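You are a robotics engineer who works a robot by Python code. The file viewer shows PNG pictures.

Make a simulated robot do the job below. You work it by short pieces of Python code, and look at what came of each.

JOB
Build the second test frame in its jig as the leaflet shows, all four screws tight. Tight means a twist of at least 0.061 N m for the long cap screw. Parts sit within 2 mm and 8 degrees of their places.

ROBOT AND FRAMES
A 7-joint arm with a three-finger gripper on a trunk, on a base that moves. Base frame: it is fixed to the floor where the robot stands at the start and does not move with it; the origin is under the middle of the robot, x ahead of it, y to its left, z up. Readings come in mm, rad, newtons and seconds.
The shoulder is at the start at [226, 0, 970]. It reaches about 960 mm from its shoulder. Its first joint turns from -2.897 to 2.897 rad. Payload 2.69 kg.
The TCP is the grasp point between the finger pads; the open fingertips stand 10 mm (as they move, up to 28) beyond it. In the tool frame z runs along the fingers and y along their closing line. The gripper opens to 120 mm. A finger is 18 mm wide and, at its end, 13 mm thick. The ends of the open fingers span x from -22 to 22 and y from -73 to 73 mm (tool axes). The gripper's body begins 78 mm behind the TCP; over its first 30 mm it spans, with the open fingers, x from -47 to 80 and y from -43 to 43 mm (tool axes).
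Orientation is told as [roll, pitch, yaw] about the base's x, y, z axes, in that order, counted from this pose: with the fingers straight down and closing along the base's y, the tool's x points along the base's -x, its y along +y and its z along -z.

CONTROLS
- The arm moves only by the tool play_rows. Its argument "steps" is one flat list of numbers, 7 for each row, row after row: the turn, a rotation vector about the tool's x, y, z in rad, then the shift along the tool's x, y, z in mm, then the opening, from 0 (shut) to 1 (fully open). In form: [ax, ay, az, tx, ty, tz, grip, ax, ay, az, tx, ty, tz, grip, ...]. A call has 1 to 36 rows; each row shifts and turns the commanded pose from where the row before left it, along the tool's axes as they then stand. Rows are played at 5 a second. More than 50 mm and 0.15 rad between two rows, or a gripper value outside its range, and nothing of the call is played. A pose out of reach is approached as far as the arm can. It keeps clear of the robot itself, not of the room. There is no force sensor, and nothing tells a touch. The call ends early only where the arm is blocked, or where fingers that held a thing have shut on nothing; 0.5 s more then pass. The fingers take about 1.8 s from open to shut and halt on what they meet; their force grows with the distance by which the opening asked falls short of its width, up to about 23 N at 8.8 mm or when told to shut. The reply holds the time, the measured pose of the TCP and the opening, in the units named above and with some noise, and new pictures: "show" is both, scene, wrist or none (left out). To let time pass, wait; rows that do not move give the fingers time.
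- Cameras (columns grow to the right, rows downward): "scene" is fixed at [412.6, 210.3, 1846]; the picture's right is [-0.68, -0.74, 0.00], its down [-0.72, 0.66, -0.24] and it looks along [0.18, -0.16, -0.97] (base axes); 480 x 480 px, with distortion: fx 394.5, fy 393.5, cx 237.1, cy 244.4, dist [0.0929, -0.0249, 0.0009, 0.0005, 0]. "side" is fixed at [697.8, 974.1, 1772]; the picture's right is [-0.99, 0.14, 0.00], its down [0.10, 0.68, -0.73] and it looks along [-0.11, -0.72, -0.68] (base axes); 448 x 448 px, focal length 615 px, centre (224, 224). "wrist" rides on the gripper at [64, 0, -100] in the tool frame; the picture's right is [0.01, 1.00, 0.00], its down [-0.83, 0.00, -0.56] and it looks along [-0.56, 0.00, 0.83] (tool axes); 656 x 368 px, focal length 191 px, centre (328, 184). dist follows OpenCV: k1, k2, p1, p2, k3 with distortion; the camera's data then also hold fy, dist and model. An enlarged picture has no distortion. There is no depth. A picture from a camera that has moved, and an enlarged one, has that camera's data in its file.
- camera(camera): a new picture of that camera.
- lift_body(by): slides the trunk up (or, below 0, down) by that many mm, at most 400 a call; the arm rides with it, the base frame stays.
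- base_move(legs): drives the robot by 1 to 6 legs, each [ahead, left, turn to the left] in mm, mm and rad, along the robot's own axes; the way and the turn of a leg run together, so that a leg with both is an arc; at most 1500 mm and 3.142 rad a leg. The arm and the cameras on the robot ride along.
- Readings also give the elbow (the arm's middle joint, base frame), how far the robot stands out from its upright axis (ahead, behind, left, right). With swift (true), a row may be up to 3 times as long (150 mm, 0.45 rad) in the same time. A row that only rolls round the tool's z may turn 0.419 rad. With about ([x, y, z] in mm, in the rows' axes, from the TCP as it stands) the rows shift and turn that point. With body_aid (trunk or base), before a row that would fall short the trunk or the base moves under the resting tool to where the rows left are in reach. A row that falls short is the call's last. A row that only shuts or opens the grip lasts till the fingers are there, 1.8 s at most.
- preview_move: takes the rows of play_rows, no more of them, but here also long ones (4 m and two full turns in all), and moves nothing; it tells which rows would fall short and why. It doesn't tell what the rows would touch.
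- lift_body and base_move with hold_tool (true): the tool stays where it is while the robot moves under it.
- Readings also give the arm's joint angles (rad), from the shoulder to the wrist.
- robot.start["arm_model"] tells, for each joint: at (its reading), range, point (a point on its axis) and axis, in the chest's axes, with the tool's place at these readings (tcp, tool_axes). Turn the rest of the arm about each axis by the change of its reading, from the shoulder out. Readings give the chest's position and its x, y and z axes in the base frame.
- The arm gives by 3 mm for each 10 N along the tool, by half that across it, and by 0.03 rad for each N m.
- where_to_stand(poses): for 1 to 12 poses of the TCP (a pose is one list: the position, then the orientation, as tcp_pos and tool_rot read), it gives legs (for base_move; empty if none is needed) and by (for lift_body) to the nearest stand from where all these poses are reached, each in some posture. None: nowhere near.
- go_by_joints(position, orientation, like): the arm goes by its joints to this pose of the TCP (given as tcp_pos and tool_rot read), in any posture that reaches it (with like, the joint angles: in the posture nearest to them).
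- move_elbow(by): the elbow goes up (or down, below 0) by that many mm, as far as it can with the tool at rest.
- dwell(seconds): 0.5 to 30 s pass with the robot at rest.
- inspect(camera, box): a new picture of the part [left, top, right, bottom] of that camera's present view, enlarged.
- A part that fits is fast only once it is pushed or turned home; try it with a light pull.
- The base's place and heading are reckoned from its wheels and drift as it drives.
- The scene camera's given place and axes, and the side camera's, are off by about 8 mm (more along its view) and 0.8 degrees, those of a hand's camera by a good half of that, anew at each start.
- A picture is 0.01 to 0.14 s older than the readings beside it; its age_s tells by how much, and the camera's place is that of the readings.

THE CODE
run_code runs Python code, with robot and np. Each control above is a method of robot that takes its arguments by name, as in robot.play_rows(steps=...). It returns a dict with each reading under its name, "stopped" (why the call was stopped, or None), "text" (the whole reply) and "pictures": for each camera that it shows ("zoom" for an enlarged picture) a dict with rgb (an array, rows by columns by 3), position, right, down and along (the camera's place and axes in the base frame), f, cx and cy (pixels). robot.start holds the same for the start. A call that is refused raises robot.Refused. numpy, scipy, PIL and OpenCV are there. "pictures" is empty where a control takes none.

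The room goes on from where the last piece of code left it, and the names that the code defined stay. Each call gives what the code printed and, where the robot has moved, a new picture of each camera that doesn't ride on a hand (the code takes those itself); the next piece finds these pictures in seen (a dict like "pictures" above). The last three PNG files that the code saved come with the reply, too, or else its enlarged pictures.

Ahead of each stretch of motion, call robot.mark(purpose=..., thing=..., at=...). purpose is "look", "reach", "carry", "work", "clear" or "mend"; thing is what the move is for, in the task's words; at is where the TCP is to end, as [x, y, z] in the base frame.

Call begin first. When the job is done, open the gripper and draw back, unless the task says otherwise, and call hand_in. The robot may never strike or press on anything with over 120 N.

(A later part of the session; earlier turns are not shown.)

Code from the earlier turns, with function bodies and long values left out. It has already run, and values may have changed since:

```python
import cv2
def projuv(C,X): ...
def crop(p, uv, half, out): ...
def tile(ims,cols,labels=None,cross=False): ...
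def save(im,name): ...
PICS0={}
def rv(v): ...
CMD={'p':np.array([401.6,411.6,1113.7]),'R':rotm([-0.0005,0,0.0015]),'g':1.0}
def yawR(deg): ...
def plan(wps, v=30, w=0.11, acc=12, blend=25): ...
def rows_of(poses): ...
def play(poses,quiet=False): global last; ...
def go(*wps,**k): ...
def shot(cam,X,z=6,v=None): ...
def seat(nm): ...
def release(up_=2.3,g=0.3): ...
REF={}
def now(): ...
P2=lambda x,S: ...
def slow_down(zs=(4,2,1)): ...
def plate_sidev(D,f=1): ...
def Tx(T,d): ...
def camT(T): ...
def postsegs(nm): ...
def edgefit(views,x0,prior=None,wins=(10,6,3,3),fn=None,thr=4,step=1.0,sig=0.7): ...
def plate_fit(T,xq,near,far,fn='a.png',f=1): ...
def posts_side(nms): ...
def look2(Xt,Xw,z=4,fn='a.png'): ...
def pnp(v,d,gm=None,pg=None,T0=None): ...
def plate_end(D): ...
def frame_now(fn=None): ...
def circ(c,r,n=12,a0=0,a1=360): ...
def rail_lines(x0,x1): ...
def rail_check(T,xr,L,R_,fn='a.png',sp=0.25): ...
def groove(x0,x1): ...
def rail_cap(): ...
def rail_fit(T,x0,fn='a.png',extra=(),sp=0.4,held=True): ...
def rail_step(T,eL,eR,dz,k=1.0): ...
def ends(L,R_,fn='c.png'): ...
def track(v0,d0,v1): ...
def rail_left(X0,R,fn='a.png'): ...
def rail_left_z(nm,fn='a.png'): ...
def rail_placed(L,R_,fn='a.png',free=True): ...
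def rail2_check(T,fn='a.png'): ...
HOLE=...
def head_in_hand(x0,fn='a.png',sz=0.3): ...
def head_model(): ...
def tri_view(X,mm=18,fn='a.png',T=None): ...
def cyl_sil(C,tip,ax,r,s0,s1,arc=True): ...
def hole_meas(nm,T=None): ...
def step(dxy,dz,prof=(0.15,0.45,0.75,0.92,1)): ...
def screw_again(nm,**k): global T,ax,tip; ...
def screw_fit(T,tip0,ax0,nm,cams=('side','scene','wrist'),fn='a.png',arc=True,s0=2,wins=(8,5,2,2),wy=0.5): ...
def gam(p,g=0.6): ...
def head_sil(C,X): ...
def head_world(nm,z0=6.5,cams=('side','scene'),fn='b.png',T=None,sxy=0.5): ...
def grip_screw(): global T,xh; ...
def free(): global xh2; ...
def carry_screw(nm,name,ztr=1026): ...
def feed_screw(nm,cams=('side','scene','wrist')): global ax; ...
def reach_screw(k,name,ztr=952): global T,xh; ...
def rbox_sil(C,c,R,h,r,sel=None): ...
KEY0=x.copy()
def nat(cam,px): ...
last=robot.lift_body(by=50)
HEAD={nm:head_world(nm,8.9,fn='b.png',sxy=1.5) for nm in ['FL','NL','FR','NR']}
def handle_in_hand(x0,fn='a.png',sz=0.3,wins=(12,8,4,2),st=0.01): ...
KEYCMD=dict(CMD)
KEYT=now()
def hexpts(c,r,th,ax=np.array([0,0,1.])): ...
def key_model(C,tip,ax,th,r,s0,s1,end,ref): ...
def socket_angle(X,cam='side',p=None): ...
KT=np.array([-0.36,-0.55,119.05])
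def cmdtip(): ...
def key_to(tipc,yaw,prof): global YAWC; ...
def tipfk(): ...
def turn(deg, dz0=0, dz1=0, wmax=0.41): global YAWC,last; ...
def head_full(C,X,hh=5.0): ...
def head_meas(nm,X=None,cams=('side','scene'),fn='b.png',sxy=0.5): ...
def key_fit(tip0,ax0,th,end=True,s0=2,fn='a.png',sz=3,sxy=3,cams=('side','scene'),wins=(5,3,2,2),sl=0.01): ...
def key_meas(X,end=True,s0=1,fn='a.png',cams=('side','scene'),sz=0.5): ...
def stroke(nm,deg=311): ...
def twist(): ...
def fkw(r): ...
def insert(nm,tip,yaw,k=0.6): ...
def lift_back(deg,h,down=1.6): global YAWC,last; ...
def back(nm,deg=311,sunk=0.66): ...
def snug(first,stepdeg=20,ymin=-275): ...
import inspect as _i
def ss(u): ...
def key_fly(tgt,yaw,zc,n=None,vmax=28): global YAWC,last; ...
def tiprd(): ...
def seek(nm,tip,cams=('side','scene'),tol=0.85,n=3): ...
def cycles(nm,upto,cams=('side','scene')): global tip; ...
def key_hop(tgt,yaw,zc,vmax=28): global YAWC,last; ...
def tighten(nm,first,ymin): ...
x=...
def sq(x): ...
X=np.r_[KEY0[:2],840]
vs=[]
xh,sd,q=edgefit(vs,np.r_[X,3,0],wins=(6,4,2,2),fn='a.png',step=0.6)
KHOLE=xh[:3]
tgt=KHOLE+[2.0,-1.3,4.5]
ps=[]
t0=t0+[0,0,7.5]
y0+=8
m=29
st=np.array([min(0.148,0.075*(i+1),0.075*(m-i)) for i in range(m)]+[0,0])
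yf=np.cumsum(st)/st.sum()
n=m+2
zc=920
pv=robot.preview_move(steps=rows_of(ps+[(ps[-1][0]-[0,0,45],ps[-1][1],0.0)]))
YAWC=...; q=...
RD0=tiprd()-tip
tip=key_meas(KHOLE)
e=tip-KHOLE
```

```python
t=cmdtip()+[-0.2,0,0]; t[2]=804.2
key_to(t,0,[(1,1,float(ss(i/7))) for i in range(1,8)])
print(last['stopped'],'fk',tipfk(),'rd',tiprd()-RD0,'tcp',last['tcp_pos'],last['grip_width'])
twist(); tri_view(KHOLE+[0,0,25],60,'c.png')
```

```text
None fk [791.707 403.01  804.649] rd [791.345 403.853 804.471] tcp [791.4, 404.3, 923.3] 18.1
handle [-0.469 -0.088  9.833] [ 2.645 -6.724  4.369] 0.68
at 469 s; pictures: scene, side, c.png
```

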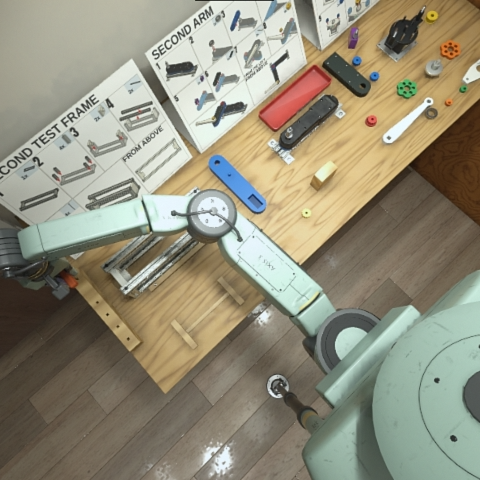

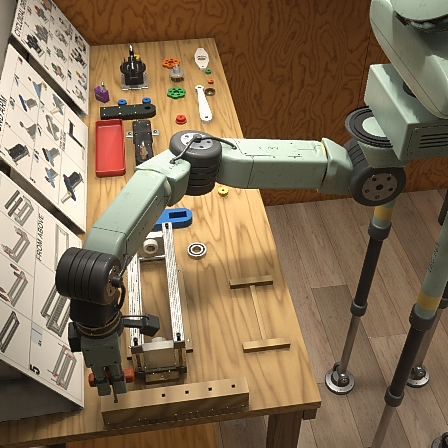

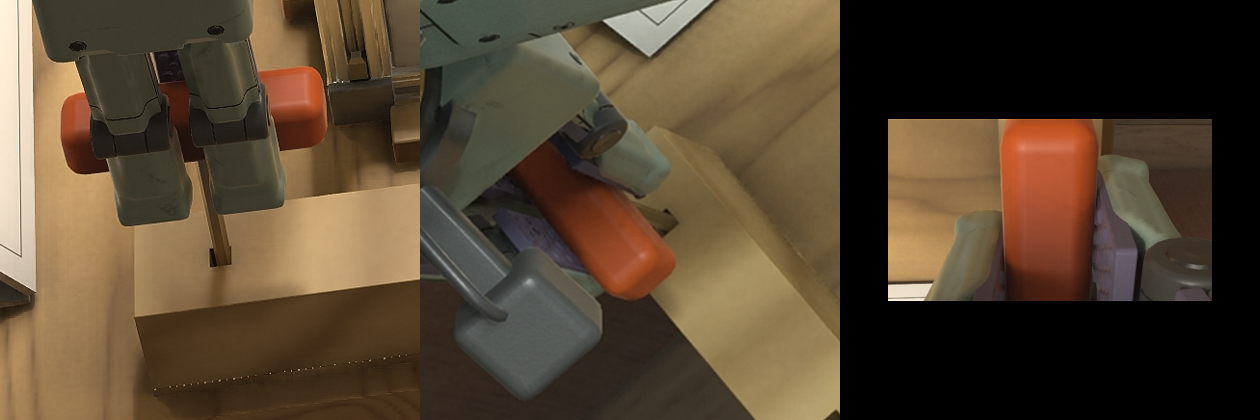

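```python
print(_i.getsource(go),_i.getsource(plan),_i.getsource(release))
P=CMD['p'].copy(); R=CMD['R']; END=np.array([560,410,1070.])
robot.mark(purpose='clear',thing='hex key and the finished test frame',at=END.tolist())
B=[P,P+[0,0,110],np.r_[P[0]-20,END[1],END[2]],END]
ps=[(P,R,0.4)]
for i in range(1,16):
    u=ss(i/15); p=(1-u)**3*B[0]+3*u*(1-u)**2*B[1]+3*u*u*(1-u)*B[2]+u**3*B[3]; ps.append((p,R,float(0.4+0.6*ss((i-4)/7)))); print(np.round(p,1),round(ps[-1][2],2))
pv=robot.preview_move(steps=rows_of(ps)); print(pv['text'][:200])
if pv['text'].startswith('every'): play(ps)
```

```text
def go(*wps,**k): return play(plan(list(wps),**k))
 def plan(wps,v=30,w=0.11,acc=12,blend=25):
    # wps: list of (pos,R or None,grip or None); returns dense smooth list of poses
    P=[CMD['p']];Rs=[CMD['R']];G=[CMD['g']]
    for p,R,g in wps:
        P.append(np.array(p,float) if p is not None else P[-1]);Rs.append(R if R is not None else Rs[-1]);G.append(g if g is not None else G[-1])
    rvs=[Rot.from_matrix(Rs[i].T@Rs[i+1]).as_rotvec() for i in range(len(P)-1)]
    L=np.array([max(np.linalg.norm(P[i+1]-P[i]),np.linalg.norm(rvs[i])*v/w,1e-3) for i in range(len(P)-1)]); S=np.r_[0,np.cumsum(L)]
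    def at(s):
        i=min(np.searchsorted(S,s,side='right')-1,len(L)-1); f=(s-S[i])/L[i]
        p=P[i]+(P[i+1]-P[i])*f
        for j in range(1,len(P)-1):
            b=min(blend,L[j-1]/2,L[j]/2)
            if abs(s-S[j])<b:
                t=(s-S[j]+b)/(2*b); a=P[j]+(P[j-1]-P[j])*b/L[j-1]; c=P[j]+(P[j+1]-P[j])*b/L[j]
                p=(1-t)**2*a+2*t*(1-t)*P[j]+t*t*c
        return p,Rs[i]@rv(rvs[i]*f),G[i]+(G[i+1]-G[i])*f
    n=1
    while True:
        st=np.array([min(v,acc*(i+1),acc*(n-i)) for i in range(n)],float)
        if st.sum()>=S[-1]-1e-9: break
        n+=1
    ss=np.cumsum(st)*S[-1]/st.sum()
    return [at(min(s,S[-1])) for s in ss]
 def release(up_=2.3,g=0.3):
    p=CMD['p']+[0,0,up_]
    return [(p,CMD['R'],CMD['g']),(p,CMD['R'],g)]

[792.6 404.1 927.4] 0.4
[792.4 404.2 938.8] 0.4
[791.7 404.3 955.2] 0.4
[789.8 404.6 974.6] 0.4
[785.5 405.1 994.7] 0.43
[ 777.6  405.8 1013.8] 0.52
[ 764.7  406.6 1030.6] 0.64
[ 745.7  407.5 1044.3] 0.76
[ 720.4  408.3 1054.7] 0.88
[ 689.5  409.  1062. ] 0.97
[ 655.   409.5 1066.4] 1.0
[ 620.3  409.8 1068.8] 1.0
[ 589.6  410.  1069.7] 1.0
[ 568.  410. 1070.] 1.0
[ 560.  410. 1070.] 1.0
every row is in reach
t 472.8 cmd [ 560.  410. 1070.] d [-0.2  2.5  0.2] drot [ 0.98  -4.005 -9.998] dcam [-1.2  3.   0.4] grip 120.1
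at 473 s; pictures: scene, side
```

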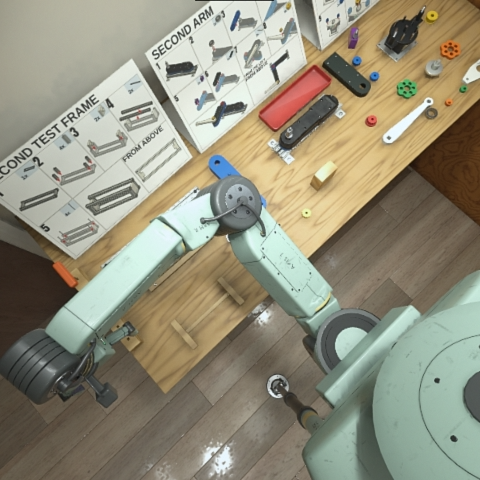

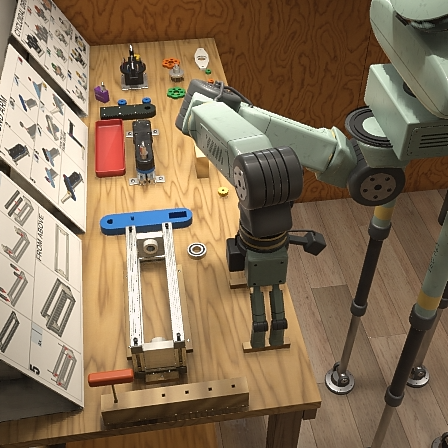

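```python
a=robot.inspect(camera='side',box=[60,205,260,405])['pictures']['zoom']['rgb']
b=robot.inspect(camera='scene',box=[0,55,205,260])['pictures']['zoom']['rgb']
save(tile([cv2.resize(a,(720,720),interpolation=cv2.INTER_CUBIC),cv2.resize(b,(720,720),interpolation=cv2.INTER_CUBIC)],2),'a.png')
s0=robot.start['pictures'].get('side'); s1=robot.camera(camera='side')['pictures']['side']['rgb']
w=shot('wrist',np.array([712,200,850.]),2.6)['rgb']
save(tile(([s0['rgb']] if s0 else [])+[s1,w],3),'b.png')
ims=[]
for nm in ('FL','NL','NR','FR'):
    g=HEAD[nm]-[0,0,0.26]
    if nm=='NR': g=g+[-1.3,0,0]
    p=gam(shot('side',g)); C=p['C']
    xx,sd,q=edgefit([(p,lambda x:(C,head_full(C,x)))],g,prior=lambda x:(x-g)/[2,0.05,3],wins=(5,3,2,2),thr=2)
    print(nm,'xy from start seat',np.round((xx-seat(nm))[:2],2),'top over rail',round(xx[2]+0.26-HOLE[nm][2],2),q,socket_angle(xx+[0,0,.26]))
    ims.append(crop(p,projuv(C,g),50,350)['rgb'])
save(tile(ims,4),'c.png')
```

```text
FL xy from start seat [ 1.15 -0.84] top over rail 5.03 0.9 (59.3, 0.55)
NL xy from start seat [ 1.17 -0.72] top over rail 4.4 0.93 (39.1, 0.65)
NR xy from start seat [-1.16 -0.73] top over rail 4.54 0.97 (7.1, 0.24)
FR xy from start seat [-1.19 -1.06] top over rail 4.95 0.88 (7.8, 0.35)
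at 473 s; pictures: a.png, b.png, c.png
```

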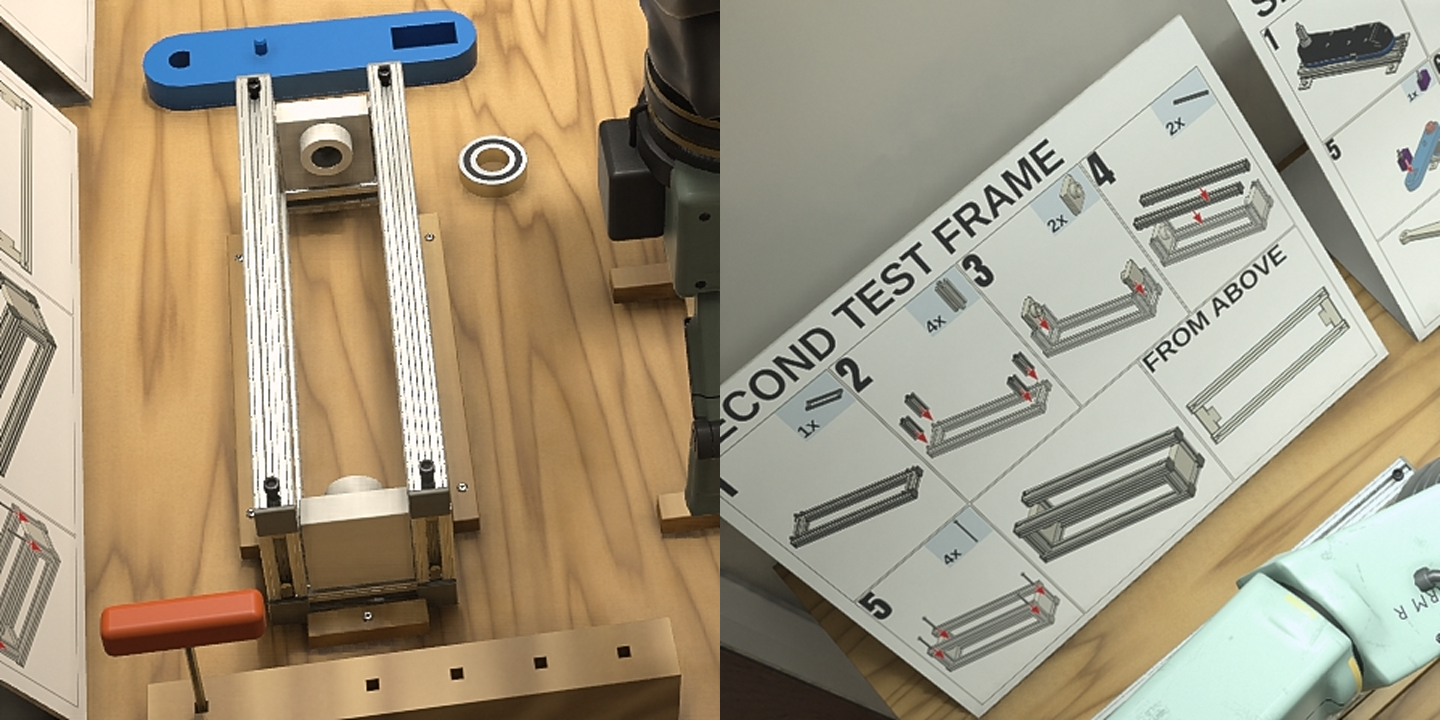

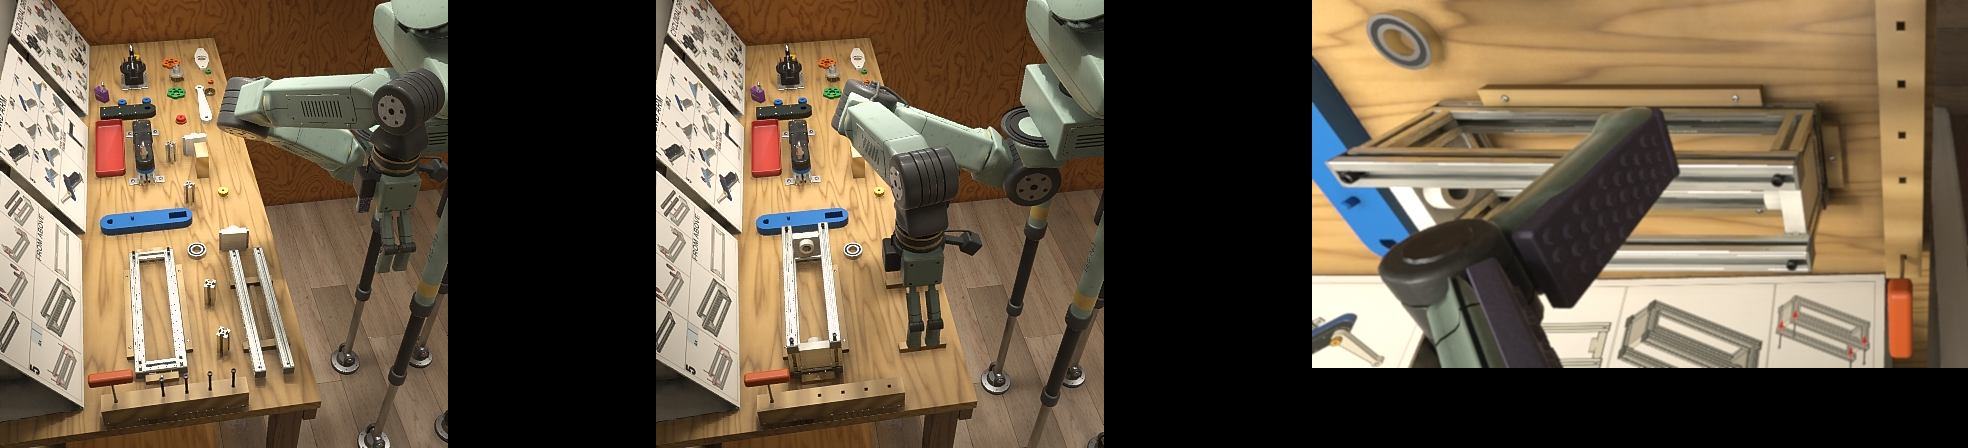

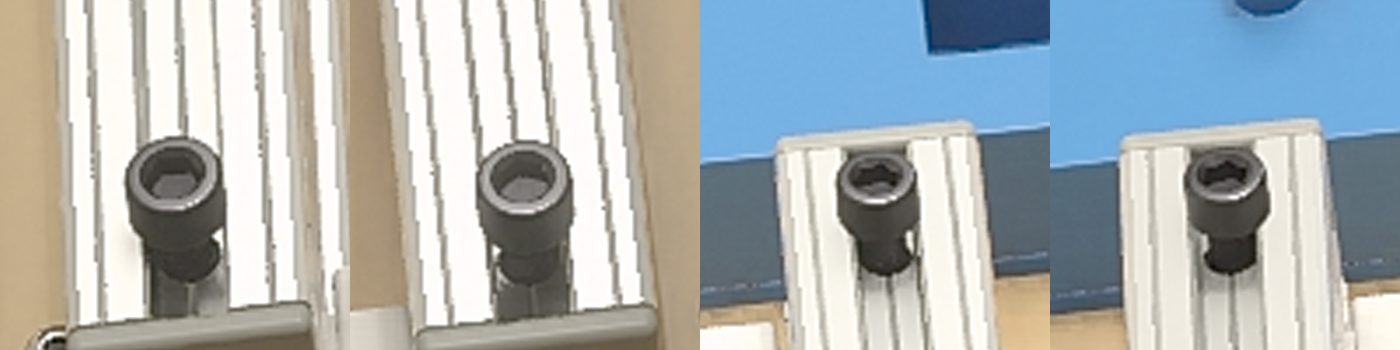

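Request:
hand_in()

```text
Handed in.
```

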